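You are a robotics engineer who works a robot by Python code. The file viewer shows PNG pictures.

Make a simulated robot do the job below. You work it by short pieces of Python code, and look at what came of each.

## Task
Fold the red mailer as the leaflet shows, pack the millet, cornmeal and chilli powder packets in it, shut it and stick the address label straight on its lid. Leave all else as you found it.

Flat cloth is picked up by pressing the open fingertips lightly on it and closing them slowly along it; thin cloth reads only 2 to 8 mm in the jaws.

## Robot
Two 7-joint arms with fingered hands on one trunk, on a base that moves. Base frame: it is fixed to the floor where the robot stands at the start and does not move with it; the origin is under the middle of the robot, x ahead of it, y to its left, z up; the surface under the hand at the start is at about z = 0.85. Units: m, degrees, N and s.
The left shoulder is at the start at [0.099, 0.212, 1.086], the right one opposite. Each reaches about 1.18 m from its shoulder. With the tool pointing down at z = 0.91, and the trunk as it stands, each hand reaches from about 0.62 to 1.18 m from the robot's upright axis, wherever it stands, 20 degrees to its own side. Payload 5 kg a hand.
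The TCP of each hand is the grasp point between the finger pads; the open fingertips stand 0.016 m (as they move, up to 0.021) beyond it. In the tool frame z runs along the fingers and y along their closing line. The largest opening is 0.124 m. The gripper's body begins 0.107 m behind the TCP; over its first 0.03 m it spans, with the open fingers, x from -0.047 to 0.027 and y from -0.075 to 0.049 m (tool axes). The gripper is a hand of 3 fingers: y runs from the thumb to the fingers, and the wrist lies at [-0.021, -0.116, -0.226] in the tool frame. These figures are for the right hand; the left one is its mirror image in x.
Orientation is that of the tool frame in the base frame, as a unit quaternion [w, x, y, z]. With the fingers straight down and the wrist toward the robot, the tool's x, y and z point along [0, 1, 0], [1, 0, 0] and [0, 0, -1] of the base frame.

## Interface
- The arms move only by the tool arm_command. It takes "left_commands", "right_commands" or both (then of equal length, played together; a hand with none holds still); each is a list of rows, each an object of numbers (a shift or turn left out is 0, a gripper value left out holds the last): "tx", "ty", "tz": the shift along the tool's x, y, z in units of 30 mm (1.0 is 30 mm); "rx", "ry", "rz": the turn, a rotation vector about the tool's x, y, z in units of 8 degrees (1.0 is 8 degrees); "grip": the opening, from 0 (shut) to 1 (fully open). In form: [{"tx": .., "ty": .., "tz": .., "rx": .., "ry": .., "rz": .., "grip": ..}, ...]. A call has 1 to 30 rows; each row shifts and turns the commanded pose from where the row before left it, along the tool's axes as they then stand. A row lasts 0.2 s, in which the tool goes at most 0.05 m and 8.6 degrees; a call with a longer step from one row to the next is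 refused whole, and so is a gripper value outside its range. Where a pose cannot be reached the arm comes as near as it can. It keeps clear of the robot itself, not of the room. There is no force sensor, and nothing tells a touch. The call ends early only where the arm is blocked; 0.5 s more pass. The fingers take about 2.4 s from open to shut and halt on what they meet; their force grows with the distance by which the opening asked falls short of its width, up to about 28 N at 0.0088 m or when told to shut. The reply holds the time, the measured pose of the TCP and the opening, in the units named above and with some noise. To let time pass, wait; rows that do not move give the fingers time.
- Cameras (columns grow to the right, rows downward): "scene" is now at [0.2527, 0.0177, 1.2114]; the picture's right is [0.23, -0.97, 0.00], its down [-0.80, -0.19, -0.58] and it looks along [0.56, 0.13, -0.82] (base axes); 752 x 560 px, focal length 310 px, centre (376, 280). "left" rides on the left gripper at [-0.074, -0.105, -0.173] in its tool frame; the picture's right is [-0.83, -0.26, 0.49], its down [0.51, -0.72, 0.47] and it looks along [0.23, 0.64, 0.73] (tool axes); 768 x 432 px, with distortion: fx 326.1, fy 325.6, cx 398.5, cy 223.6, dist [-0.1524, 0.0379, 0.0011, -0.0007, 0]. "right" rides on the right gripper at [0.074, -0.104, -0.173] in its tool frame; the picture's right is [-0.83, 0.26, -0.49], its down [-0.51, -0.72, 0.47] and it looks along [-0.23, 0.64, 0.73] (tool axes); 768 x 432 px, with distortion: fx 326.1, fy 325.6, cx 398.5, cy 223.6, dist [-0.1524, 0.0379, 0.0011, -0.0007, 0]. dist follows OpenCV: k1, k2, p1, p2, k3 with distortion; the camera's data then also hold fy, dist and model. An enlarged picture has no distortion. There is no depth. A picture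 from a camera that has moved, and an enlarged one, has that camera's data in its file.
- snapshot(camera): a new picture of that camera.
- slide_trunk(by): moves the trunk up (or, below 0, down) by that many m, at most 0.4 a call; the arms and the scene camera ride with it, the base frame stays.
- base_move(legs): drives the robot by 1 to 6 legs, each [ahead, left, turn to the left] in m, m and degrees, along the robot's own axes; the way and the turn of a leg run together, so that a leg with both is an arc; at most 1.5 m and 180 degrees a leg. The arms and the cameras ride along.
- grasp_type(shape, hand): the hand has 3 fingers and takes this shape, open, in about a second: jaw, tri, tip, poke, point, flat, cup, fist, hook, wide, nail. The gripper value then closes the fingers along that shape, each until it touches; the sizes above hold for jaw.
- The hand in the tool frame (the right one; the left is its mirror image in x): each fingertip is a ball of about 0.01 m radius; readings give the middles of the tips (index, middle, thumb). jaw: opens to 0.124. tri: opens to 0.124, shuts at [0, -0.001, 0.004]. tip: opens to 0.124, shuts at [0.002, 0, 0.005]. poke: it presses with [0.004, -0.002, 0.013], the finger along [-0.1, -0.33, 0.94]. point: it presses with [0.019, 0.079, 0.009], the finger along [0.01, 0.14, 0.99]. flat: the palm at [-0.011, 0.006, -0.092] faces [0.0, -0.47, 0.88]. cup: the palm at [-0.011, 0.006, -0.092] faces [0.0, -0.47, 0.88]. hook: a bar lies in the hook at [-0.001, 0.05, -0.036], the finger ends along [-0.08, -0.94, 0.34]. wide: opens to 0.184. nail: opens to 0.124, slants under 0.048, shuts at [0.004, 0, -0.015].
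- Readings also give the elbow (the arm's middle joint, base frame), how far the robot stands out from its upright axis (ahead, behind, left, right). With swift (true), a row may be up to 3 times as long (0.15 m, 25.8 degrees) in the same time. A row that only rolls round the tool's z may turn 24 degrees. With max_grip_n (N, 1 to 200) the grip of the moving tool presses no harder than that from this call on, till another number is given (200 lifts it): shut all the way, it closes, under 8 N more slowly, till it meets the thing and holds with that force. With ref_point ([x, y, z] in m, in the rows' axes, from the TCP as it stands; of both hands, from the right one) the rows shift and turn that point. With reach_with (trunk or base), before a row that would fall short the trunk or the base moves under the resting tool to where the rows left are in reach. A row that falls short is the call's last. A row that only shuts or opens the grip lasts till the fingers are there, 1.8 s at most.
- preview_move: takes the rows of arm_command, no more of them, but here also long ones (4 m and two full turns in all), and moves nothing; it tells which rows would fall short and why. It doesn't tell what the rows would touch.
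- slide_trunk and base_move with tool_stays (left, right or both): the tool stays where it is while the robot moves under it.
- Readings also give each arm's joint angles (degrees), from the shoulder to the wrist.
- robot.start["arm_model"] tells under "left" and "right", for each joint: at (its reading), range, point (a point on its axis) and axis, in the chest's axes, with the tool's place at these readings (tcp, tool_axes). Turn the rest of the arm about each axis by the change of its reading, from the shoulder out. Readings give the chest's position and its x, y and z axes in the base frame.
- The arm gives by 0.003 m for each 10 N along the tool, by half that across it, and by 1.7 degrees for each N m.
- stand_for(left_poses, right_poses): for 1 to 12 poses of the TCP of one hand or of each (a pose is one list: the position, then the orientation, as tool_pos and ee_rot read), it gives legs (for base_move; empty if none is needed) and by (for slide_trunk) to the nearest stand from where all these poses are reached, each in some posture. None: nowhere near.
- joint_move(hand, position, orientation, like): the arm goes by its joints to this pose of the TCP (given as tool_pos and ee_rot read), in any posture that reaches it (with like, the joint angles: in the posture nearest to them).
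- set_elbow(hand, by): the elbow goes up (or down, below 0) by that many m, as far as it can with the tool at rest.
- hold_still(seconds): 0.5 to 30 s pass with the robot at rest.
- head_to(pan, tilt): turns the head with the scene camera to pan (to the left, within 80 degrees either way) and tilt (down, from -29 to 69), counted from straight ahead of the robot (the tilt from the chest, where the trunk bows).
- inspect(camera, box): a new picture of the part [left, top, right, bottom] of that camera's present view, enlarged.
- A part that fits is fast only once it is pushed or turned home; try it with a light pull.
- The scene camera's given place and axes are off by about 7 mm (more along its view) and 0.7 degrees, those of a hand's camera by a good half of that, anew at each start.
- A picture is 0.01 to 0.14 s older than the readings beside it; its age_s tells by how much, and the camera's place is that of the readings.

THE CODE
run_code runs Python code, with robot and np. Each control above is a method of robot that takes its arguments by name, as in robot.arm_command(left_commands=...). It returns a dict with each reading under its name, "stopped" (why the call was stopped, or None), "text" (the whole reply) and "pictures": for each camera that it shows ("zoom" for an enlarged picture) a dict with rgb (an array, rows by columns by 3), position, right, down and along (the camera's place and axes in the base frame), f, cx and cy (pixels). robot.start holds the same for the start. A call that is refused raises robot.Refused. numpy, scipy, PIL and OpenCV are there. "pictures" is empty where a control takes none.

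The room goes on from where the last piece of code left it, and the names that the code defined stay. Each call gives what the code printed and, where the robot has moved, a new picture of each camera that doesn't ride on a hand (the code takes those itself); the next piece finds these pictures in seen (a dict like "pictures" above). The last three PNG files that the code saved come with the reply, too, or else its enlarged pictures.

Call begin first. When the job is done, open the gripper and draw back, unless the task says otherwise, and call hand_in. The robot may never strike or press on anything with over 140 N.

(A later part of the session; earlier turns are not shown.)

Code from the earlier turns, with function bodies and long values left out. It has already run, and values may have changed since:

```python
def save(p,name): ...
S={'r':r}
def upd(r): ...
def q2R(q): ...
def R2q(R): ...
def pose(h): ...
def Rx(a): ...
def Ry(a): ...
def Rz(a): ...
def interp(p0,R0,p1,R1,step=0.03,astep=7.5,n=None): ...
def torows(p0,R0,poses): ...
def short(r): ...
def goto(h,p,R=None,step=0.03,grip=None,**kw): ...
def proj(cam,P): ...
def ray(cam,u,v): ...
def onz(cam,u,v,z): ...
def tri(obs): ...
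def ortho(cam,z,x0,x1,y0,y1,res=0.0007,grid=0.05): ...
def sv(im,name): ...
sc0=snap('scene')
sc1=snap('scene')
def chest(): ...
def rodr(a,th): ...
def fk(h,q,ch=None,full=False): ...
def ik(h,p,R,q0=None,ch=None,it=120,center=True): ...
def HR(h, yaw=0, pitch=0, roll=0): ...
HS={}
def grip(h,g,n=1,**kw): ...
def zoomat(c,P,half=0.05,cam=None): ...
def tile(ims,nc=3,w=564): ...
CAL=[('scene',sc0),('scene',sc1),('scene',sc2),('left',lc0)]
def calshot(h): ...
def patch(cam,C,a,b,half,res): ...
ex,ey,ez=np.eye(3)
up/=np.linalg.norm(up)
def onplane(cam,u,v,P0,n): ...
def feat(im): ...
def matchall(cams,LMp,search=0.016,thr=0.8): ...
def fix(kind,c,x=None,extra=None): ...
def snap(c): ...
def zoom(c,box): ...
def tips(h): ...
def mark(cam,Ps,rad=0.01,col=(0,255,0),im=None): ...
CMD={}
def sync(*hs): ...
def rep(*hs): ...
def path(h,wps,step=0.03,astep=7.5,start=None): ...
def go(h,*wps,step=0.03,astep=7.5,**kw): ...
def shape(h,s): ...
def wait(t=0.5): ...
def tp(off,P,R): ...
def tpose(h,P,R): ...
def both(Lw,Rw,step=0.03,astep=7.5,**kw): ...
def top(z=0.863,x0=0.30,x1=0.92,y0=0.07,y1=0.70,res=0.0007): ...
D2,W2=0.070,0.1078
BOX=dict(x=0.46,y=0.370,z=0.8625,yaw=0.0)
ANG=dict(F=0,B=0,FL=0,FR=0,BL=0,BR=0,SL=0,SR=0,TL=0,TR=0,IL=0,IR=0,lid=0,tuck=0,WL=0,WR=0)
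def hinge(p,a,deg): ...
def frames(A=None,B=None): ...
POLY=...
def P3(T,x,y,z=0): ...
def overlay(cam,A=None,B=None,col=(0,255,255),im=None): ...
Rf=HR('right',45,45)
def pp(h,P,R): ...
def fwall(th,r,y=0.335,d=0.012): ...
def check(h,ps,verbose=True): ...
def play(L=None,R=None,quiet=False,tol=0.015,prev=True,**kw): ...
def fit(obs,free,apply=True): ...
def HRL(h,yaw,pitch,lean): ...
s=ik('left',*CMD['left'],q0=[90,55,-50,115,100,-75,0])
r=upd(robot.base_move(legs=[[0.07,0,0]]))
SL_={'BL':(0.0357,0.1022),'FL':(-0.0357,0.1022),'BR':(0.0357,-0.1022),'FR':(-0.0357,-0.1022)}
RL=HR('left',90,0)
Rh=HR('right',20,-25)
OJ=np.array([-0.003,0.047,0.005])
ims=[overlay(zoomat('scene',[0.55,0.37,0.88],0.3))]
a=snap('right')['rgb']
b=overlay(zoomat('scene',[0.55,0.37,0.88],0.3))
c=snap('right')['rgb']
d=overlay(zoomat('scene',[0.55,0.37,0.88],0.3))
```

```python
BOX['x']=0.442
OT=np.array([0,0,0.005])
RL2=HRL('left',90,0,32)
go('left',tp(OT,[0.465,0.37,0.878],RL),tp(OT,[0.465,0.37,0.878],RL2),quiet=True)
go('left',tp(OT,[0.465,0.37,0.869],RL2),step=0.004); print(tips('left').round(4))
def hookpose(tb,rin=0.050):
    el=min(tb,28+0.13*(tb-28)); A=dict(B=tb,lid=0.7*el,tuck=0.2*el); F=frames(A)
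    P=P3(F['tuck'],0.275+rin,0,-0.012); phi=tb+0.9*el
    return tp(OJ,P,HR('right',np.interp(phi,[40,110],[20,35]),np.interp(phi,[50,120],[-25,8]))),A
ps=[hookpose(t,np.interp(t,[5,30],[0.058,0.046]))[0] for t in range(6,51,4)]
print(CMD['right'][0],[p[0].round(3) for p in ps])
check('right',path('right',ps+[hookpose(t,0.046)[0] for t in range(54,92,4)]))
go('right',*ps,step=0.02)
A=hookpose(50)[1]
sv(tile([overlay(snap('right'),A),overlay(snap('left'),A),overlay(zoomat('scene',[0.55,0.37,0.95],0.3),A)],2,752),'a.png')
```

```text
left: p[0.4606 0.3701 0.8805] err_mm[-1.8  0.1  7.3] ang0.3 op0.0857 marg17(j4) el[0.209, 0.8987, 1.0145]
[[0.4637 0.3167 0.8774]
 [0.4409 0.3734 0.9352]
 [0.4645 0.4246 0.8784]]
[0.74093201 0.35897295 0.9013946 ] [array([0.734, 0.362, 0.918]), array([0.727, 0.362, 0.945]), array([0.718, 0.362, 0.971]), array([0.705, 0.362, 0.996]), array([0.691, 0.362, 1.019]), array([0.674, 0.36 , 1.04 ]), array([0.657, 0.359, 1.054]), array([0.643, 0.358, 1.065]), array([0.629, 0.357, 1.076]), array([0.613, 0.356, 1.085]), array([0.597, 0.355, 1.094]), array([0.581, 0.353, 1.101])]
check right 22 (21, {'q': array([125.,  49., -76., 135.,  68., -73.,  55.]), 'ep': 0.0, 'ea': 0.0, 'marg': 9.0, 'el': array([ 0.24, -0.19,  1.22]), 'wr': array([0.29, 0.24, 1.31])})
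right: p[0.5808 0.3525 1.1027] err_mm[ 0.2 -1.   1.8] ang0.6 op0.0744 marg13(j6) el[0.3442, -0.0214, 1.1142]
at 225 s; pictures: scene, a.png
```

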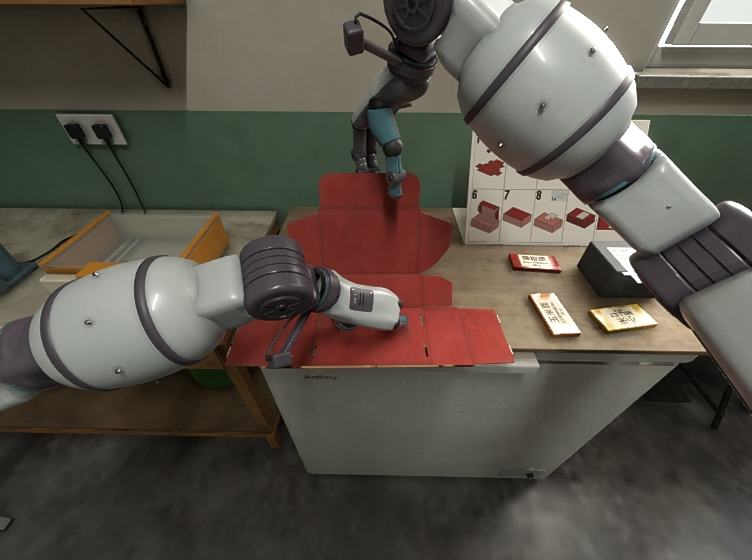

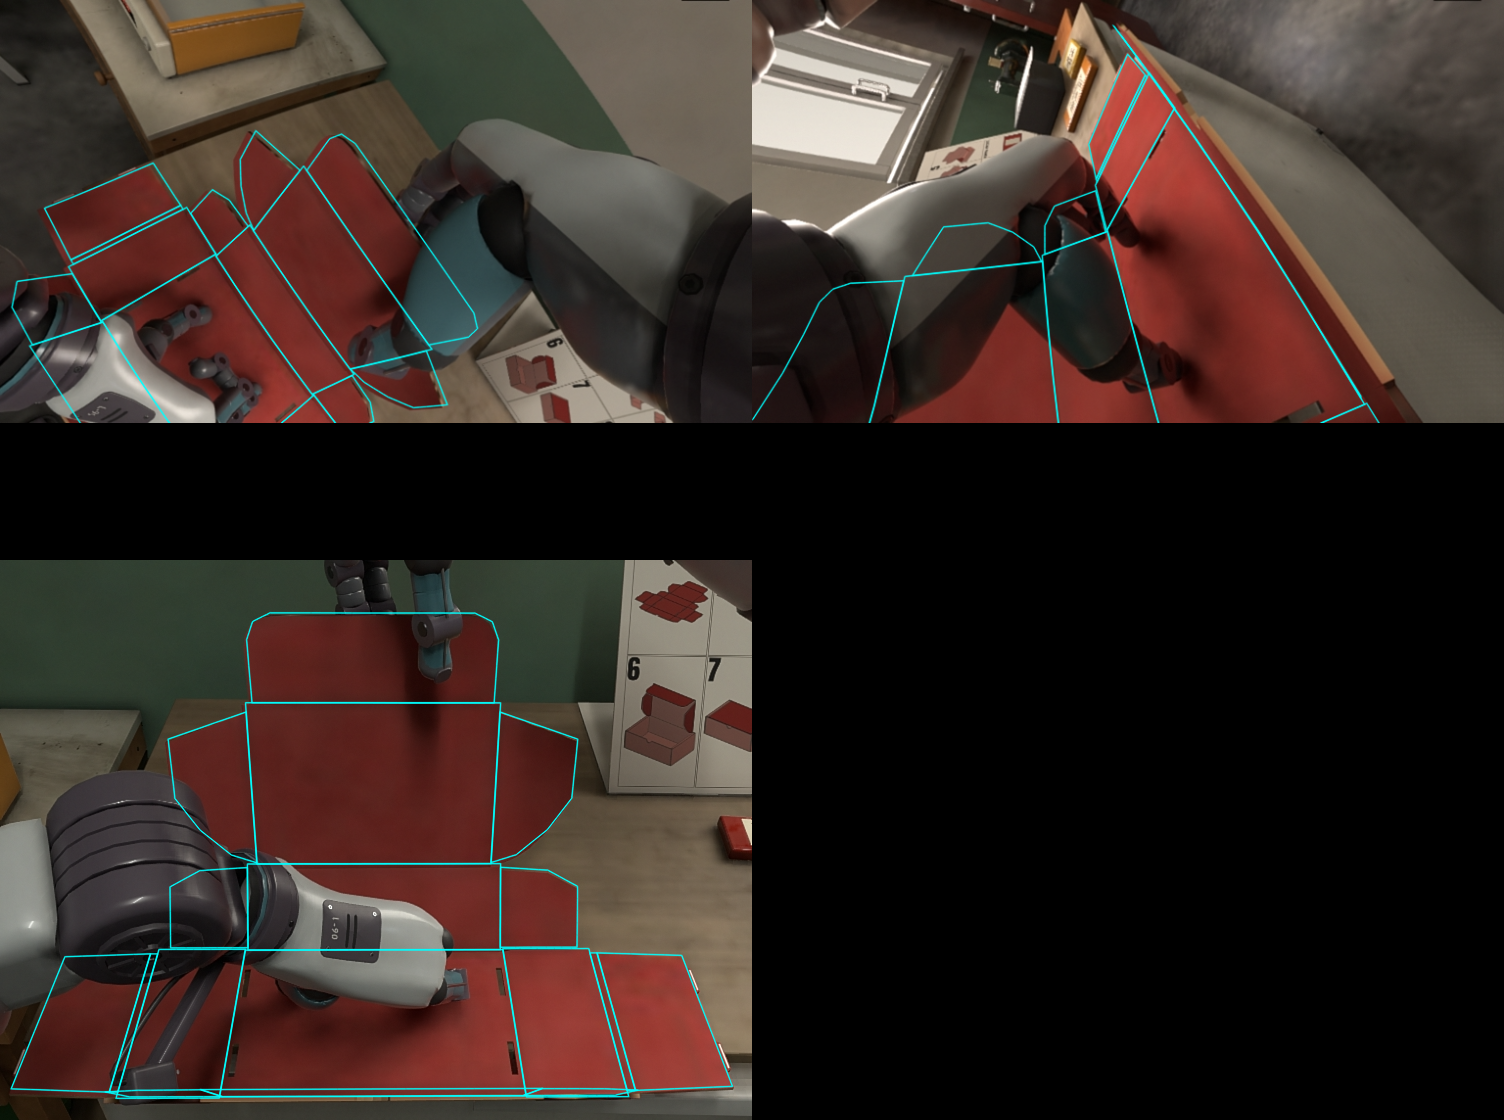

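```python
go('right',*[hookpose(t,0.046)[0] for t in range(54,95,4)],step=0.02)
A=hookpose(94)[1]
ims=[overlay(snap('right'),A),overlay(zoomat('scene',[0.5,0.37,1.0],0.3),A)]
go('right',*[hookpose(t,0.046)[0] for t in range(90,37,-4)],step=0.02)
p,R=CMD['right']; go('right',(p+[0.0,0,0.06],R),quiet=True)
wait(); ANG['B']=56
cr=snap('right'); cs=zoomat('scene',[0.5,0.37,1.0],0.3)
sv(tile(ims+[overlay(cr),overlay(cs)],2,752),'a.png')
```

```text
right: p[0.3835 0.3443 1.0936] err_mm[ 0.7 -1.2  1.2] ang0.2 op0.0746 marg7(j4) el[0.2752, -0.1225, 1.051]
right: p[0.6303 0.3567 1.0768] err_mm[ 1.6 -0.1  0.8] ang0.3 op0.0737 marg12(j6) el[0.3583, 0.0153, 1.1226]
at 233 s; pictures: scene, a.png
```

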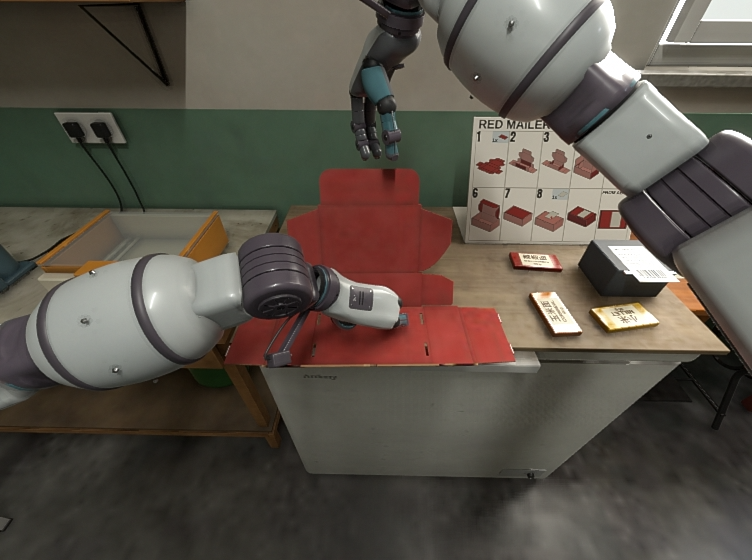

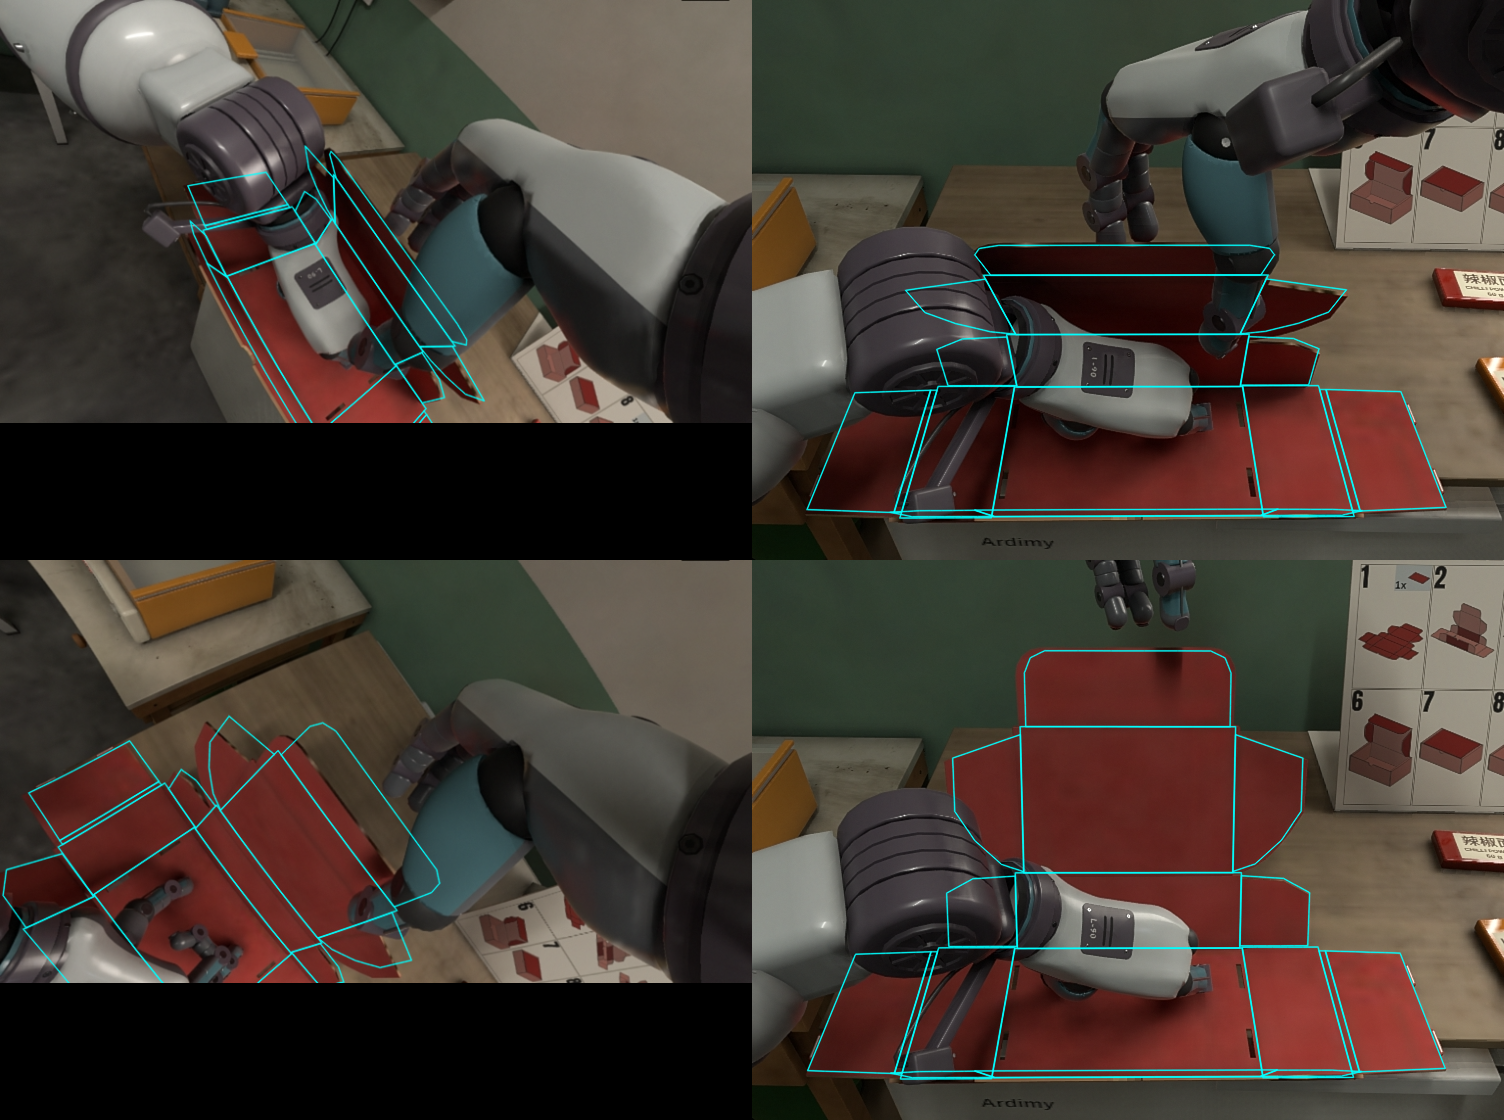

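```python
def tool_pt(key,u,v,x):
    z,r=HS[key]; cam=fix('scene',z); p=np.array(r['right_tool_pos']);R=q2R(r['right_ee_rot'])
    P=onplane(cam,u/0.75,v/0.75,p+R[:,0]*x,R[:,0]); return R.T@(P-p)
def J(key,pts,ox=0,oy=0):
    out={}
    for k,(u,v,x) in pts.items():
        disc=k[1:] in('pip','dip','ip'); q=tool_pt(key,u-ox,v-oy,x+(0.011 if disc else 0)); q[0]=x; out[k]=q
    ft=np.array(HS[key][1]['right_fingertips']); out['itip'],out['mtip'],out['ttip']=ft
    return out
HJ={}
HJ['jaw',1.0]=J('jaw',dict(imcp=(186,205,.012),ipip=(166,282,.010),idip=(149,318,.009),mpip=(129,257,-.016),mdip=(132,299,-.016),tb=(298,168,.008),tm=(313,243,.003),tip=(333,286,0.),fl=(345,72,-.021),cam=(472,82,.074),hb=(270,135,-.008)))
HJ['poke',0]=J('poke',dict(imcp=(748,205,.012),ipip=(770,280,.008),idip=(783,310,.006),mpip=(741,268,-.014),tb=(860,168,.008),tm=(878,250,.008),tip=(834,293,.008)),564)
HJ['point',0]=J('point',dict(imcp=(1312,205,.012),ipip=(1276,282,.016),idip=(1262,319,.018),mpip=(1320,268,-.014),tb=(1424,168,.008),tm=(1398,253,.016),tip=(1345,294,.021)),1128)
HJ['flat',0]=J('flat',dict(imcp=(1312,622,.012),ipip=(1260,689,.014),idip=(1229,719,.015),mpip=(1240,664,-.015),tb=(1424,588,.008),tm=(1367,652,.035),tip=(1322,700,.05)),1128,420)
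HJ['jaw',0.5]=J(('jaw',0.5),dict(imcp=(140,462,.012),ipip=(99,662,.01),idip=(121,747,.009),mpip=(42,613,-.016),tm=(455,550,.003),tip=(456,672,0.)),0,420)
HJ['jaw',0.2]=J(('jaw',0.2),dict(imcp=(704,462,.012),ipip=(710,665,.01),idip=(749,743,.009),mpip=(649,622,-.016),tm=(990,560,.003),tip=(966,678,0.)),564,420)
HJ['jaw',0.0]=J(('jaw',0.0),dict(imcp=(1268,462,.012),ipip=(1328,658,.01),idip=(1368,736,.009),mpip=(1261,621,-.016),tm=(1520,565,.003),tip=(1471,684,0.)),1128,420)
HJ['nail',0.4]=J(('nail',0.4),dict(imcp=(140,50,.012),ipip=(50,214,.006),idip=(104,288,.004),mpip=(141,205,-.013),mdip=(261,193,-.013),tm=(462,110,.003),tip=(484,238,0.003)))
for k,v in HJ.items(): print(k,{a:b.round(3).tolist() for a,b in v.items()})
R0=fix('scene',sc0); R1=fix('scene',CAL[-1][1]); R2=fix('scene',sc1)
print('orange',tri([(R1,184,200),(R0,281,159)]),tri([(R1,130,278),(R0,213,188)]))
save(R2,'a.png'); save(R1,'b.png')
```

```text
('jaw', 1.0) {'imcp': [0.012, 0.037, -0.095], 'ipip': [0.01, 0.053, -0.042], 'idip': [0.009, 0.067, -0.013], 'mpip': [-0.016, 0.078, -0.049], 'mdip': [-0.016, 0.08, -0.013], 'tb': [0.008, -0.039, -0.114], 'tm': [0.003, -0.053, -0.052], 'tip': [0.0, -0.067, -0.019], 'fl': [-0.021, -0.076, -0.171], 'cam': [0.074, -0.117, -0.186], 'hb': [-0.008, -0.022, -0.133], 'itip': [0.009, 0.071, 0.004], 'mtip': [-0.016, 0.073, 0.005], 'ttip': [-0.0, -0.072, 0.002]}
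('poke', 0) {'imcp': [0.012, 0.037, -0.095], 'ipip': [0.008, 0.025, -0.039], 'idip': [0.006, 0.017, -0.012], 'mpip': [-0.014, 0.045, -0.037], 'tb': [0.008, -0.038, -0.114], 'tm': [0.008, -0.053, -0.049], 'tip': [0.008, -0.02, -0.023], 'itip': [0.004, 0.009, 0.006], 'mtip': [-0.013, -0.004, -0.051], 'ttip': [0.015, 0.001, -0.046]}
('point', 0) {'imcp': [0.012, 0.038, -0.095], 'ipip': [0.016, 0.065, -0.047], 'idip': [0.018, 0.076, -0.02], 'mpip': [-0.014, 0.035, -0.036], 'tb': [0.008, -0.037, -0.114], 'tm': [0.016, -0.019, -0.055], 'tip': [0.021, 0.02, -0.036], 'itip': [0.019, 0.081, -0.001], 'mtip': [-0.014, -0.009, -0.066], 'ttip': [0.024, 0.04, -0.032]}
('flat', 0) {'imcp': [0.012, 0.037, -0.097], 'ipip': [0.014, 0.074, -0.057], 'idip': [0.015, 0.096, -0.036], 'mpip': [-0.015, 0.088, -0.06], 'tb': [0.008, -0.038, -0.114], 'tm': [0.035, 0.004, -0.084], 'tip': [0.05, 0.035, -0.068], 'itip': [0.015, 0.114, -0.024], 'mtip': [-0.015, 0.128, -0.02], 'ttip': [0.061, 0.064, -0.055]}
('jaw', 0.5) {'imcp': [0.012, 0.037, -0.097], 'ipip': [0.01, 0.052, -0.041], 'idip': [0.009, 0.048, -0.011], 'mpip': [-0.016, 0.068, -0.043], 'tm': [0.003, -0.053, -0.057], 'tip': [0.0, -0.053, -0.02], 'itip': [0.009, 0.039, 0.005], 'mtip': [-0.017, 0.041, 0.005], 'ttip': [-0.0, -0.042, 0.004]}
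('jaw', 0.2) {'imcp': [0.012, 0.037, -0.097], 'ipip': [0.01, 0.039, -0.039], 'idip': [0.009, 0.029, -0.01], 'mpip': [-0.016, 0.056, -0.038], 'tm': [0.003, -0.044, -0.055], 'tip': [0.0, -0.036, -0.019], 'itip': [0.01, 0.022, 0.006], 'mtip': [-0.016, 0.022, 0.005], 'ttip': [0.0, -0.022, 0.003]}
('jaw', 0.0) {'imcp': [0.012, 0.037, -0.097], 'ipip': [0.01, 0.024, -0.04], 'idip': [0.009, 0.013, -0.011], 'mpip': [-0.016, 0.042, -0.037], 'tm': [0.003, -0.034, -0.054], 'tip': [0.0, -0.018, -0.019], 'itip': [0.009, 0.006, 0.005], 'mtip': [-0.015, 0.001, 0.003], 'ttip': [-0.0, -0.005, 0.003]}
('nail', 0.4) {'imcp': [0.012, 0.037, -0.095], 'ipip': [0.006, 0.064, -0.049], 'idip': [0.004, 0.052, -0.022], 'mpip': [-0.013, 0.04, -0.038], 'mdip': [-0.013, 0.004, -0.038], 'tm': [0.003, -0.055, -0.064], 'tip': [0.003, -0.06, -0.026], 'itip': [0.004, 0.034, -0.014], 'mtip': [-0.013, -0.005, -0.056], 'ttip': [0.003, -0.035, -0.014]}
orange (array([0.84018672, 0.79934395, 0.89178947]), array([0.0021, 0.0021])) (array([0.60664191, 0.79251954, 0.88078497]), array([0.0122, 0.0122]))
at 233 s; pictures: a.png, b.png
```

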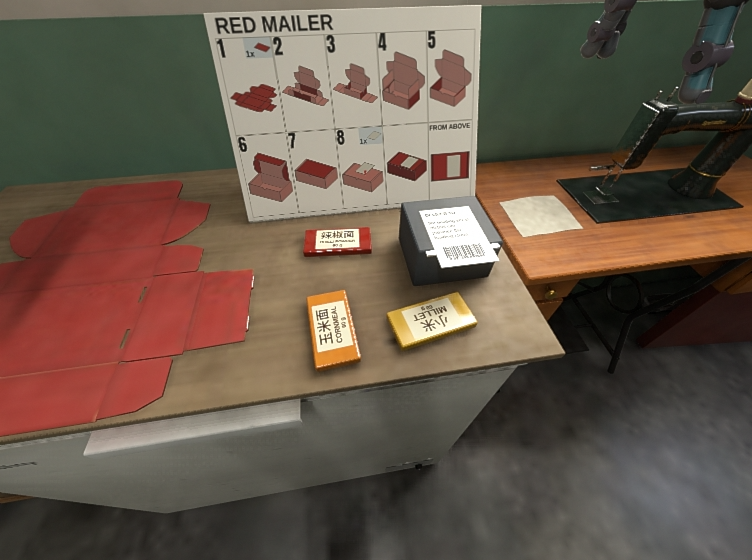

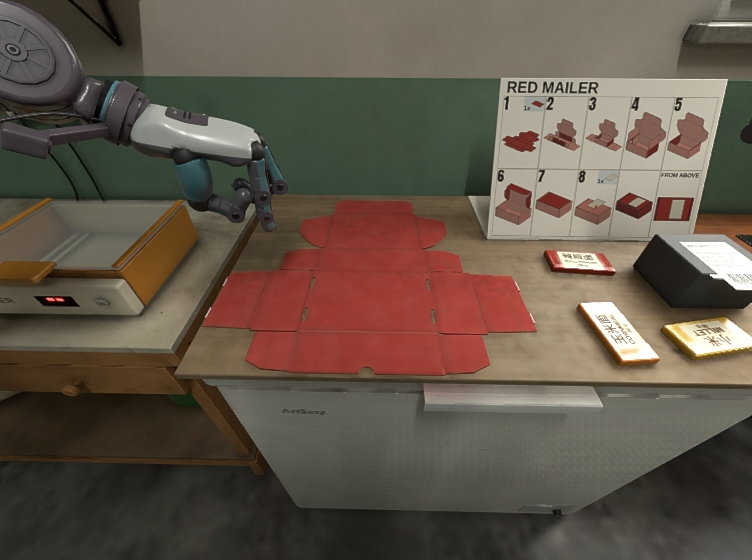

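```python
print('printer',tri([(R2,412,252),(R1,679,281)]),tri([(R2,403,203),(R1,656,235)]))
base_j=HJ['jaw',1.0]
def joints(sh,g=0):
    if sh in('jaw','tip'):
        ks=[0.0,0.2,0.5,1.0]; d=dict(base_j)
        for k in('ipip','idip','mpip','tm','tip','itip','mtip','ttip'):
            d[k]=np.array([np.interp(g,ks,[HJ['jaw',a][k][i] for a in ks]) for i in range(3)])
        d['mdip']=d['idip']+[-0.025,0.008,0]
        if sh=='tip':
            for k in('mpip','mdip','mtip'): d[k]=HJ['nail',0.4][k]
            d['itip']=d['itip']-[0.009,0,0]; d['idip']=d['idip']-[0.007,0,0]; d['ipip']=d['ipip']-[0.004,0,0]
    else:
        d={**base_j,**HJ[sh,0.4 if sh=='nail' else 0]}
        if sh in('poke','point'): d['mdip']=np.array([-0.014,0.004,-0.039])
        if sh=='poke': d['itip']=np.array([0.004,0.001,0.0037]); d['idip']=np.array([0.006,0.011,-0.013]); d['ipip']=np.array([0.008,0.022,-0.039]); d['ttip']=np.array([0.009,-0.004,-0.05]); d['tip']=np.array([0.008,-0.022,-0.027])
        if sh=='flat': d['mdip']=np.array([-0.015,0.112,-0.036])
    d['mmcp']=np.array([-0.016,0.041,-0.097]); return d
def spheres(h,sh,g=0):
    d=joints(sh,g); W=np.array([-0.021,-0.116,-0.226]); out=[]
    def cap(n,a,b,r0,r1,k=4):
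        for t in np.linspace(0,1,k): out.append((n,np.array(a)*(1-t)+np.array(b)*t,r0*(1-t)+r1*t))
    for f in'im':
        cap(f+'tip',d[f+'tip'],d[f+'tip'],.0105,.0105,1);cap(f+'1',d[f+'mcp'],d[f+'pip'],.013,.013,5);cap(f+'2',d[f+'pip'],d[f+'dip'],.0125,.0115);cap(f+'dip',d[f+'dip'],(d[f+'dip']+d[f+'tip'])/2,.0115,.010,2)
    cap('ttip',d['ttip'],d['ttip'],.0115,.0115,1);cap('t1',d['tb'],d['tm'],.022,.016,5);cap('t2',d['tm'],d['tip'],.014,.013);cap('t3',d['tip'],(d['tip']+d['ttip'])/2,.013,.0115,2)
    for x in(0.006,-0.014): cap('palm',[x,0.022,-0.103],[x-0.004,-0.045,-0.148],.021,.025,6)
    cap('flange',[-0.021,-0.066,-0.165],[-0.021,-0.09,-0.195],.036,.036,3);cap('wrist',W,W,.058,.058,1)
    cap('cam',[0.078,-0.113,-0.183],[0.078,-0.113,-0.183],.022,.022,1);cap('cam',[0.0,-0.085,-0.18],[0.07,-0.11,-0.183],.009,.009,5)
    P=np.array([o[1] for o in out]); 
    if h=='left': P[:,0]*=-1
    return [o[0] for o in out],P,np.array([o[2] for o in out])
def world_sph(h,sh,g,ps,arm=None):
    n,P,r=spheres(h,sh,g); P=ps[0]+P@ps[1].T
    if arm is not None:
        _,_,pts,_=fk(h,arm,None,True); el,wr=pts[3],pts[5]; a=pts[4]; u=(wr-a)/np.linalg.norm(wr-a)
        ex_=[(wr-u*t,rr) for t,rr in((0.06,.05),(0.12,.072),(0.16,.08),(0.2,.075),(0.26,.055),(0.32,.055))]+[(el,0.075)]
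        n=n+['arm']*len(ex_); P=np.vstack([P,[e[0] for e in ex_]]); r=np.r_[r,[e[1] for e in ex_]]
    return n,P,r
def dpoly(P,T,pl):
    Q=(P-T[:3,3])@T[:3,:3]; V=np.array(pl); a=V; b=np.roll(V,-1,0); e=b-a
    rel=Q[:,None,:2]-a[None]; cr=e[None,:,0]*rel[...,1]-e[None,:,1]*rel[...,0]
    inside=(cr>=0).all(1)|(cr<=0).all(1)
    t=np.clip((rel*e).sum(-1)/(e*e).sum(-1),0,1); d2=np.linalg.norm(rel-t[...,None]*e,axis=-1).min(1); d2[inside]=0
    return np.hypot(d2,np.maximum(0,np.abs(Q[:,2]+0.0005)-0.001))
OBS={'table':([0.412,-0.29,0.6],[0.93,0.63,0.861]),'handle':([0.385,0.05,0.79],[0.42,0.30,0.838]),'bench':([0.46,0.66,0.6],[0.93,2,0.84]),'orange':([0.5,0.75,0.8],[0.86,1.1,0.94]),'printer':([0.52,-0.245,0.8],[0.67,-0.11,0.94]),'wall':([0.935,-2,0],[1.2,2,2]),'packs':([0.42,-0.19,0.8],[0.69,0.04,0.877]),'sew':([0.45,-1.3,0.5],[0.93,-0.3,0.85])}
Tl=np.eye(4);Tl[:3,:3]=np.stack([up,ey,np.cross(up,ey)],1);Tl[:3,3]=[0.732,0,0.861]
def clear(h,sh,g,ps,A=None,B=None,arm=True,other=None,thr=0.012,q0=None,skip=(),pr=True):
    s=ik(h,ps[0],ps[1],q0=q0,it=60) if arm else None
    n,P,r=world_sph(h,sh,g,ps,s['q'] if arm else None); F=frames(A,B); res={}
    D={k:dpoly(P,F[k],pl)-r for k,pl in POLY.items()}
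    for k,(lo,hi) in OBS.items(): D[k]=np.linalg.norm(np.maximum(0,np.maximum(np.array(lo)-P,P-np.array(hi))),axis=1)-r
    D['leaflet']=dpoly(P,Tl,[(0,-0.30),(0.31,-0.30),(0.31,0.128),(0,0.128)])-r
    if other is not None: D['other']=(np.linalg.norm(P[:,None]-other[1][None],axis=-1)-r[:,None]-other[2][None]).min(1)
    for k,d in D.items():
        if k in skip: continue
        for i in np.where(d<thr)[0]: res[k,n[i]]=min(res.get((k,n[i]),1),d[i])
    txt=' '.join(f'{a}/{b}:{v*1000:.0f}' for (a,b),v in sorted(res.items(),key=lambda x:x[1])[:9])
    if pr: print('  ',(f"ep{s['ep']} m{s['marg']:.0f} q{s['q'].astype(int).tolist()} " if arm else ''),txt)
    return res,s
ANG.update(B=58,lid=5,tuck=1)
RL3=HRL('left',90,0,48); hold3=tp(OT,[0.452,0.37,0.8765],RL3)
for A in(dict(),dict(B=128,lid=5),dict(B=133,lid=5)): clear('left','tip',0.7,hold3,A)
oth=world_sph('left','tip',0.7,hold3,S['r']['left_joint angles'])
def backpush(tb,y=0.325):
    rr=np.interp(tb,[50,60,95],[0.16,0.16,0.058]); el=28+0.13*(tb-28)
    A=dict(B=tb,lid=5+(max(0,rr-0.072)/rr*el if tb>57 else 0)); F=frames(A)
    P=P3(F['lid' if rr>0.072 else 'B'],D2+rr,y-BOX['y'],-0.013)
    lean=np.interp(tb,[50,60,95,130],[-40,-30,-10,15])
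    return pp('right',P,HRL('right',103,12,lean)),A
for tb in(50,60,70,80,90,100,115,130):
    ps,A=backpush(tb); print(tb,end=''); clear('right','point',0,ps,A if tb>57 else None,other=oth,q0=[107,51,-65,114,102,-71,-31])
```

```text
printer (array([ 0.5639708 , -0.12250213,  0.90743135]), array([0.004, 0.004])) (array([ 0.64837396, -0.12636738,  0.93413932]), array([0.0006, 0.0006]))
   ep0.0 m10 q[83, 48, -69, 134, 31, -53, -19]  base/ttip:3 base/itip:4 table/ttip:5 table/itip:6 base/idip:9 F/t1:11 table/idip:11 base/t3:11 base/i2:12
   ep0.0 m10 q[83, 48, -69, 134, 31, -53, -19]  tuck/wrist:-7 tuck/flange:-3 lid/flange:2 base/ttip:3 base/itip:4 table/ttip:5 table/itip:6 base/idip:9 tuck/palm:10
   ep0.0 m10 q[83, 48, -69, 134, 31, -53, -19]  tuck/flange:-23 tuck/wrist:-20 lid/flange:-13 tuck/palm:-8 lid/palm:-8 base/ttip:3 base/itip:4 table/ttip:5 table/itip:6
50   ep0.0 m2 q[111, 14, -76, 24, 138, -113, -63]  leaflet/wrist:-32 leaflet/flange:3
60   ep0.0 m16 q[108, 29, -71, 56, 135, -99, -56]  lid/itip:2 lid/idip:7 lid/i2:10
70   ep0.0 m22 q[106, 33, -69, 66, 131, -93, -57]  lid/itip:2 lid/idip:7 lid/i2:10
80   ep0.0 m26 q[103, 36, -68, 73, 128, -89, -59]  lid/itip:2 lid/idip:7 lid/i2:10
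90   ep0.0 m31 q[101, 38, -67, 78, 124, -84, -62]  lid/itip:2 B/itip:2 lid/idip:6 lid/i2:9 B/idip:9 lid/ttip:12
100   ep0.0 m36 q[99, 41, -66, 84, 120, -79, -64]  B/itip:2 B/idip:6 lid/idip:7 lid/itip:8 lid/i2:8 B/i2:8 lid/ttip:12 B/ttip:12
115   ep0.0 m43 q[97, 45, -64, 93, 114, -72, -65]  B/itip:2 B/idip:7 lid/idip:8 lid/itip:8 lid/i2:10 B/i2:10
130   ep0.0 m42 q[95, 50, -63, 102, 108, -65, -67]  B/itip:2 B/idip:7 lid/itip:8 lid/idip:8 lid/i2:11 B/i2:11
at 233 s; pictures: none, as the robot has not moved
```

```python
def HT(h,yaw,roll,pitch=0): return HR(h,yaw,0)@Ry(roll)@Rx(-pitch if 0 else 0)
print(np.round(HRL('left',90,0,48)-HT('left',90,48),2),np.round(HRL('left',90,0,48)-HT('left',90,-48),2))
sg=1 if np.abs(HRL('left',90,0,48)-HT('left',90,48)).max()<0.01 else -1
for yaw,rl,x,y in[(90,52,0.45,0.40),(80,48,0.45,0.40),(75,50,0.452,0.40),(80,54,0.452,0.40),(70,45,0.452,0.40)]:
    ps=tp(OT,[x,y,0.8765],HT('left',yaw,sg*rl)); print(yaw,rl,x,y,end=''); clear('left','tip',0.7,ps,dict(B=132),skip=('base','table'))
def backpush(tb,y=0.325,d=0.012):
    rr=np.interp(tb,[50,60,95],[0.16,0.16,0.058]); el=28+0.13*(tb-28)
    A=dict(B=tb,lid=5+(max(0,rr-0.072)/rr*min(el,(tb-58)*1.0) if tb>58 else 0)); F=frames(A)
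    P=P3(F['lid' if rr>0.072 else 'B'],D2+rr,y-BOX['y'],-d)
    lean=np.interp(tb,[50,60,95,130],[-30,-30,-10,15])
    return pp('right',P,HRL('right',np.interp(tb,[58,75],[95,103]),12,lean)),A
e0=backpush(58,y=0.32,d=0.025)[0]
ent=[pp('right',[0.66,0.26,1.17],HRL('right',60,0,0)),pp('right',[0.665,0.27,1.10],HRL('right',90,10,-15)),e0]
q=None
for w in path('right',ent,step=0.04,astep=15): _,s=clear('right','point',0,w,q0=q,other=oth,thr=0.02); q=s['q']
```

```text
[[ 0. -0.  0.]
 [ 0.  0. -0.]
 [ 0.  0.  0.]] [[ 0.   -0.    1.49]
 [ 0.    0.    0.  ]
 [ 1.49  0.    0.  ]]
90 52 0.45 0.4   ep0.0 m8 q[80, 53, -68, 136, 27, -49, -20]  tuck/flange:-5 F/t1:1 lid/flange:1 F/palm:4 WL/flange:6 tuck/palm:8 lid/palm:8 F/i1:11
80 48 0.45 0.4   ep0.0 m7 q[81, 49, -68, 137, 23, -61, -9]  tuck/flange:-11 tuck/wrist:-3 tuck/palm:1 lid/palm:1 lid/flange:2 lid/m1:5 F/t1:7 lid/m2:8 WL/flange:12
75 50 0.452 0.4   ep0.0 m7 q[80, 47, -69, 137, 16, -67, -5]  tuck/flange:-4 tuck/wrist:0 lid/palm:2 F/t1:3 lid/m1:4 lid/m2:6 tuck/palm:6 lid/flange:8 F/palm:11
80 54 0.452 0.4   ep0.0 m6 q[78, 49, -68, 138, 14, -61, -10]  F/t1:-5 F/palm:2 tuck/flange:6 lid/m1:11 tuck/wrist:11 lid/palm:11 lid/m2:11
70 45 0.452 0.4   ep0.0 m8 q[83, 45, -69, 136, 19, -72, 0]  tuck/flange:-16 tuck/wrist:-12 lid/palm:-10 lid/m1:-8 tuck/palm:-6 lid/m2:-1 lid/flange:-0 B/m1:5 B/m2:5
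   ep0.0 m26 q[127, 29, -73, 83, 85, -89, 22]  
   ep0.0 m32 q[129, 34, -76, 85, 90, -83, 13]  
   ep0.0 m35 q[129, 38, -75, 86, 94, -80, 3]  
   ep0.0 m36 q[127, 42, -72, 85, 98, -79, -7]  
   ep0.0 m37 q[125, 45, -69, 84, 103, -78, -19]  
   ep0.0 m34 q[122, 42, -69, 75, 112, -81, -32]  
   ep0.0 m29 q[121, 37, -70, 64, 120, -86, -45]  
   ep0.0 m21 q[120, 31, -73, 50, 127, -94, -58]  
   ep0.0 m21 q[118, 30, -74, 51, 130, -94, -57]  tuck/i2:11 tuck/idip:11 tuck/itip:12
   ep0.0 m21 q[116, 30, -74, 52, 131, -94, -56]  tuck/i2:11 tuck/idip:11 tuck/itip:12 tuck/i1:13 lid/itip:17
   ep0.0 m20 q[113, 29, -74, 52, 132, -95, -55]  lid/ttip:12 tuck/i2:13 tuck/idip:13 lid/itip:13 lid/i2:13 lid/idip:13 tuck/ttip:14 tuck/i1:14 WR/ttip:15
   ep0.0 m20 q[110, 28, -74, 52, 133, -95, -55]  lid/ttip:12 WR/ttip:12 lid/itip:14 WR/t3:14 lid/i2:15 lid/idip:15 WR/t2:15 lid/t3:16 lid/i1:18
at 233 s; pictures: none, as the robot has not moved
```

```python
RL3=HRL('left',90,0,50)
go('left',tp(OT,[0.465,0.37,0.884],RL2),tp(OT,[0.455,0.385,0.884],RL3),quiet=True)
go('left',tp(OT,[0.455,0.385,0.868],RL3),step=0.005); print(tips('left').round(4))
go('right',([0.63,0.30,1.17],HR('right',40,0)),quiet=True); shape('right','point')
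go('right',*ent)
go('right',*[backpush(t)[0] for t in range(58,123,4)],step=0.015)
A=dict(B=122)
ims=[overlay(snap('right'),A),overlay(zoomat('scene',[0.45,0.37,0.95],0.25),A)]
def backpush2(tb,y=0.325,d=0.012):
    P=P3(frames(dict(B=tb))['B'],D2+0.058,y-BOX['y'],-d)
    return pp('right',P,HRL('right',103,12,np.interp(tb,[50,60,95,130],[-30,-30,-10,15])))
go('right',*[backpush2(t) for t in range(118,71,-5)],step=0.015); wait()
ANG['B']=82
cr=snap('right'); cs=zoomat('scene',[0.5,0.37,1.0],0.25)
sv(tile(ims+[overlay(cr),overlay(cs)],2,752),'a.png')
```

```text
left: p[0.4485 0.3859 0.8758] err_mm[-2.7  0.9  4.6] ang0.4 op0.0869 marg9(j4) el[0.1637, 0.9221, 0.9818]
[[0.4534 0.3334 0.8739]
 [0.4134 0.3911 0.9223]
 [0.4534 0.4408 0.8761]]
right: p[0.6277 0.2466 0.9635] err_mm[0.7 0.7 0.7] ang0.2 op0.1189 marg9(j6) el[0.3303, -0.007, 1.0327]
right: p[0.528  0.2557 0.917 ] err_mm[-2.6  1.5  9.9] ang3.0 op0.0001 marg29(j6) el[0.2151, -0.1216, 0.9409]
right: p[0.5693 0.2546 0.8856] err_mm[ 1.3 -0.   0.9] ang0.2 op0.119 marg13(j6) el[0.2843, -0.041, 0.9644]
at 249 s; pictures: scene, a.png
```

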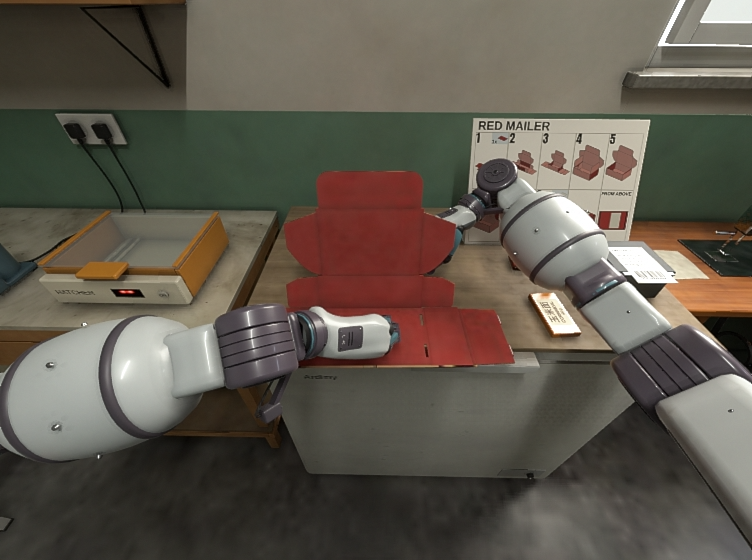

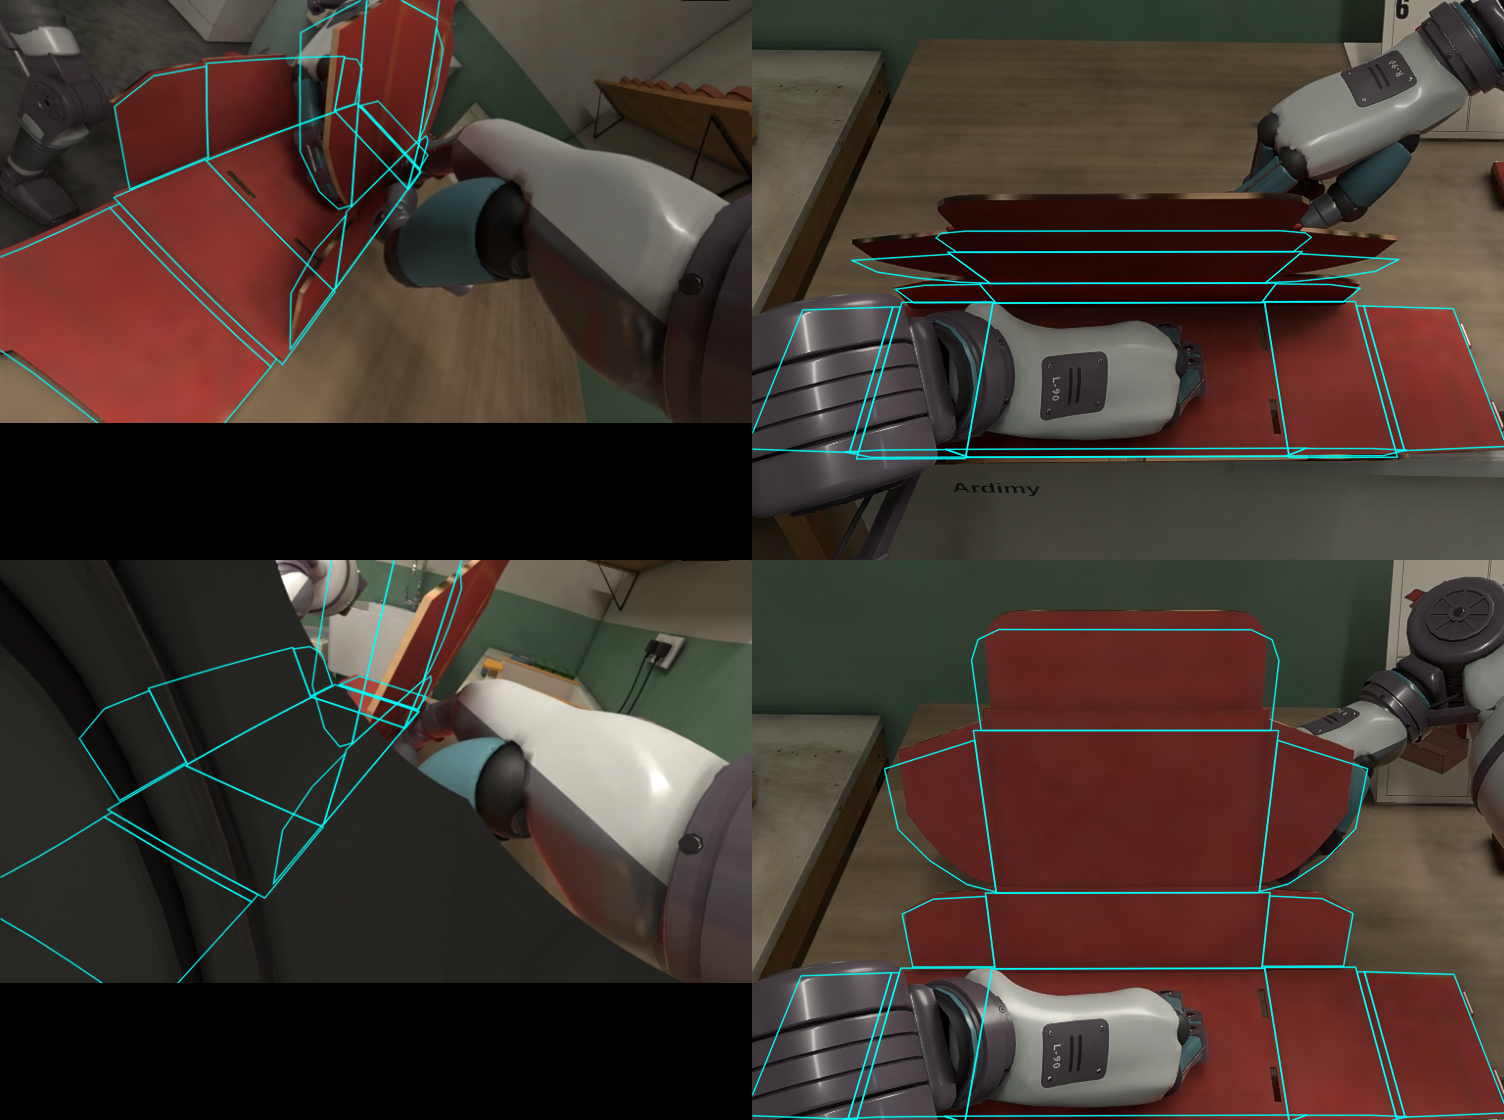

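```python
fit([(cs,'lid',(.275,.0975),228,149),(cs,'lid',(.275,-.0975),518,149),(cs,'WL',(.247,.1595),150,189),(cs,'WR',(.247,-.1595),601,189),(cs,'B',(.142,-.1055),516,330),(cs,'B',(.142,.1055),236,330)],['B','lid'])
cs=zoomat('scene',[0.5,0.37,0.97],0.22); cl=snap('left')
sv(tile([cs['rgb'],overlay(cs),cl['rgb'],overlay(cl)],2,752),'a.png'); print(S['r']['right_joint angles'])
```

```text
{'B': 78.8, 'lid': -9.6} res [ 4. -1. -2. -1. -4.  0.  2. -0.  1. -1. -2. -0.]
[88.1, 26.2, -42.3, 66.5, 108.5, -102.0, -55.6]
at 249 s; pictures: a.png
```

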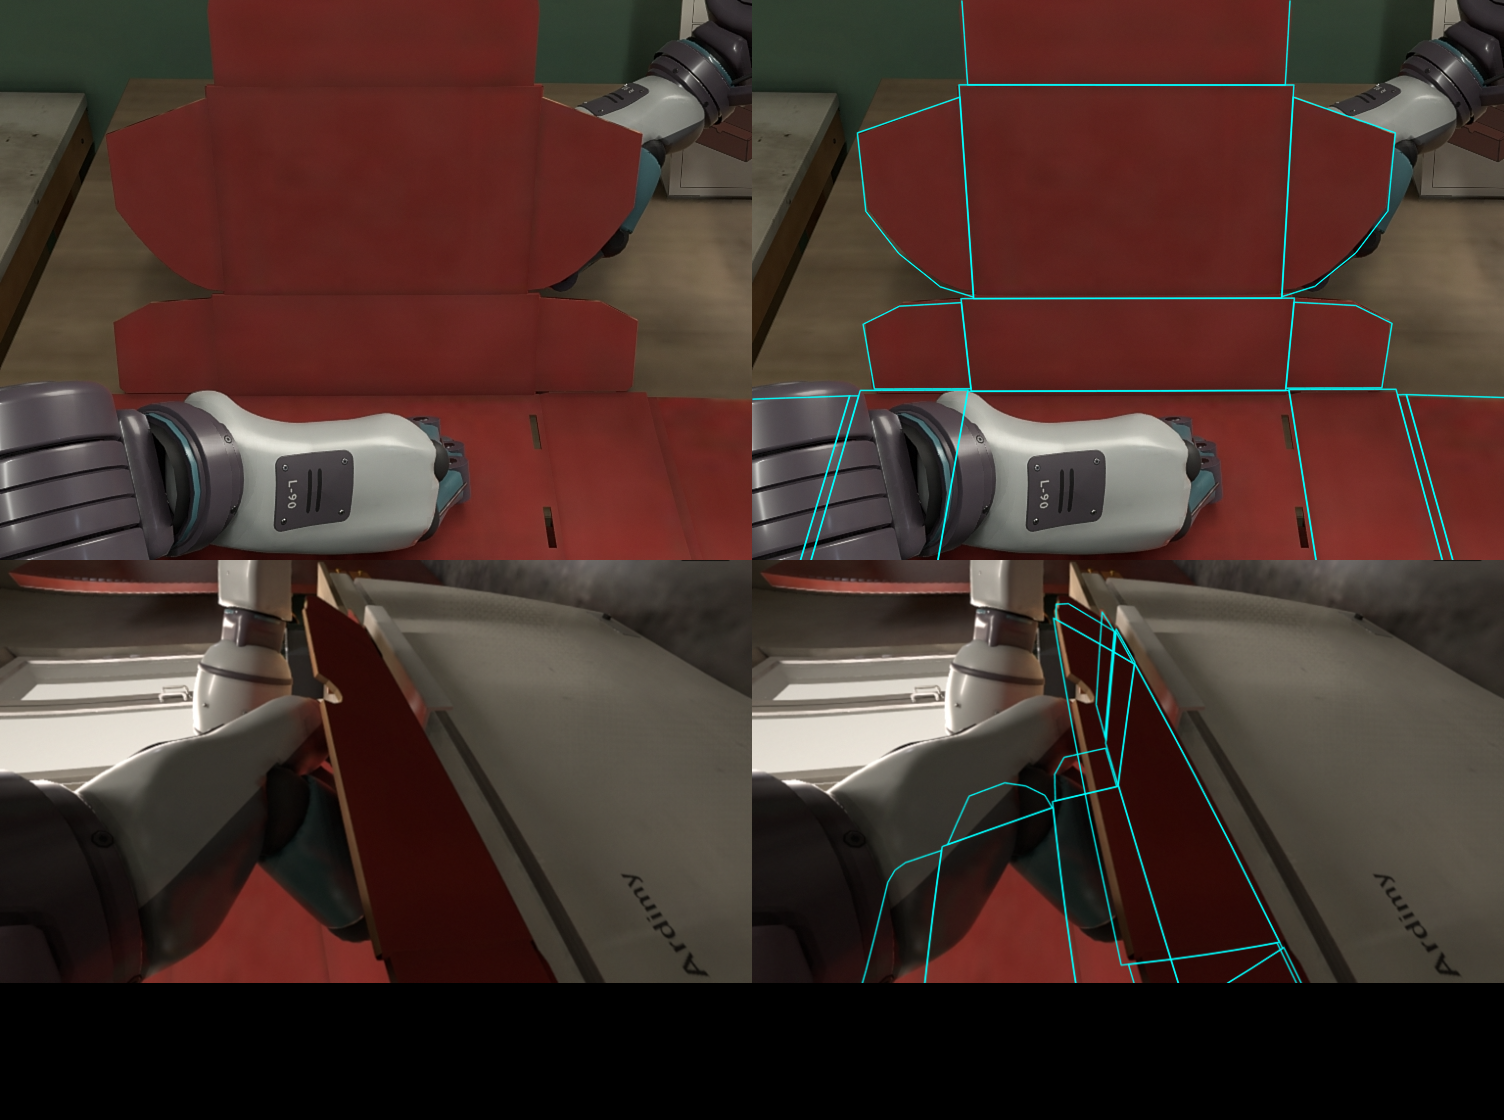

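```python
def backpush2(tb,y=0.325,d=0.012):
    P=P3(frames(dict(B=tb))['B'],D2+0.060,y-BOX['y'],-d)
    return pp('right',P,HRL('right',100,12,np.interp(tb,[50,60,95,130],[-30,-30,-8,20])))
go('right',*[backpush2(t) for t in list(range(78,134,5))+[136]],step=0.015,tol=0.025); rep('left')
A=dict(B=128,lid=0)
ims=[overlay(snap('right'),A),overlay(zoomat('scene',[0.45,0.37,0.95],0.25),A)]
go('right',*[backpush2(t) for t in range(130,79,-5)],step=0.015,quiet=True)
view=pp('right',[0.565,0.26,0.93],HRL('right',90,12,0)); ANG.update(B=85,lid=0)
clear('right','point',0,view)
go('right',view); wait()
cr=snap('right'); cs=zoomat('scene',[0.5,0.37,1.0],0.25)
sv(tile(ims+[overlay(cr),overlay(cs)],2,768),'a.png')
```

```text
right: p[0.5177 0.2534 0.9099] err_mm[3.6 1.2 1.9] ang0.7 op0.119 marg36(j4) el[0.1754, -0.1548, 0.9333]
left: p[0.4472 0.3842 0.8784] err_mm[-4.  -0.8  7.2] ang0.5 op0.0882 marg9(j4) el[0.1605, 0.9222, 0.9833]
   ep0.0 m34 q[86, 43, -43, 86, 104, -81, -58]  
right: p[0.5859 0.1819 0.9134] err_mm[ 1.4 -0.4  0.4] ang0.1 op0.0 marg29(j6) el[0.2158, -0.1384, 0.9643]
at 258 s; pictures: scene, a.png
```

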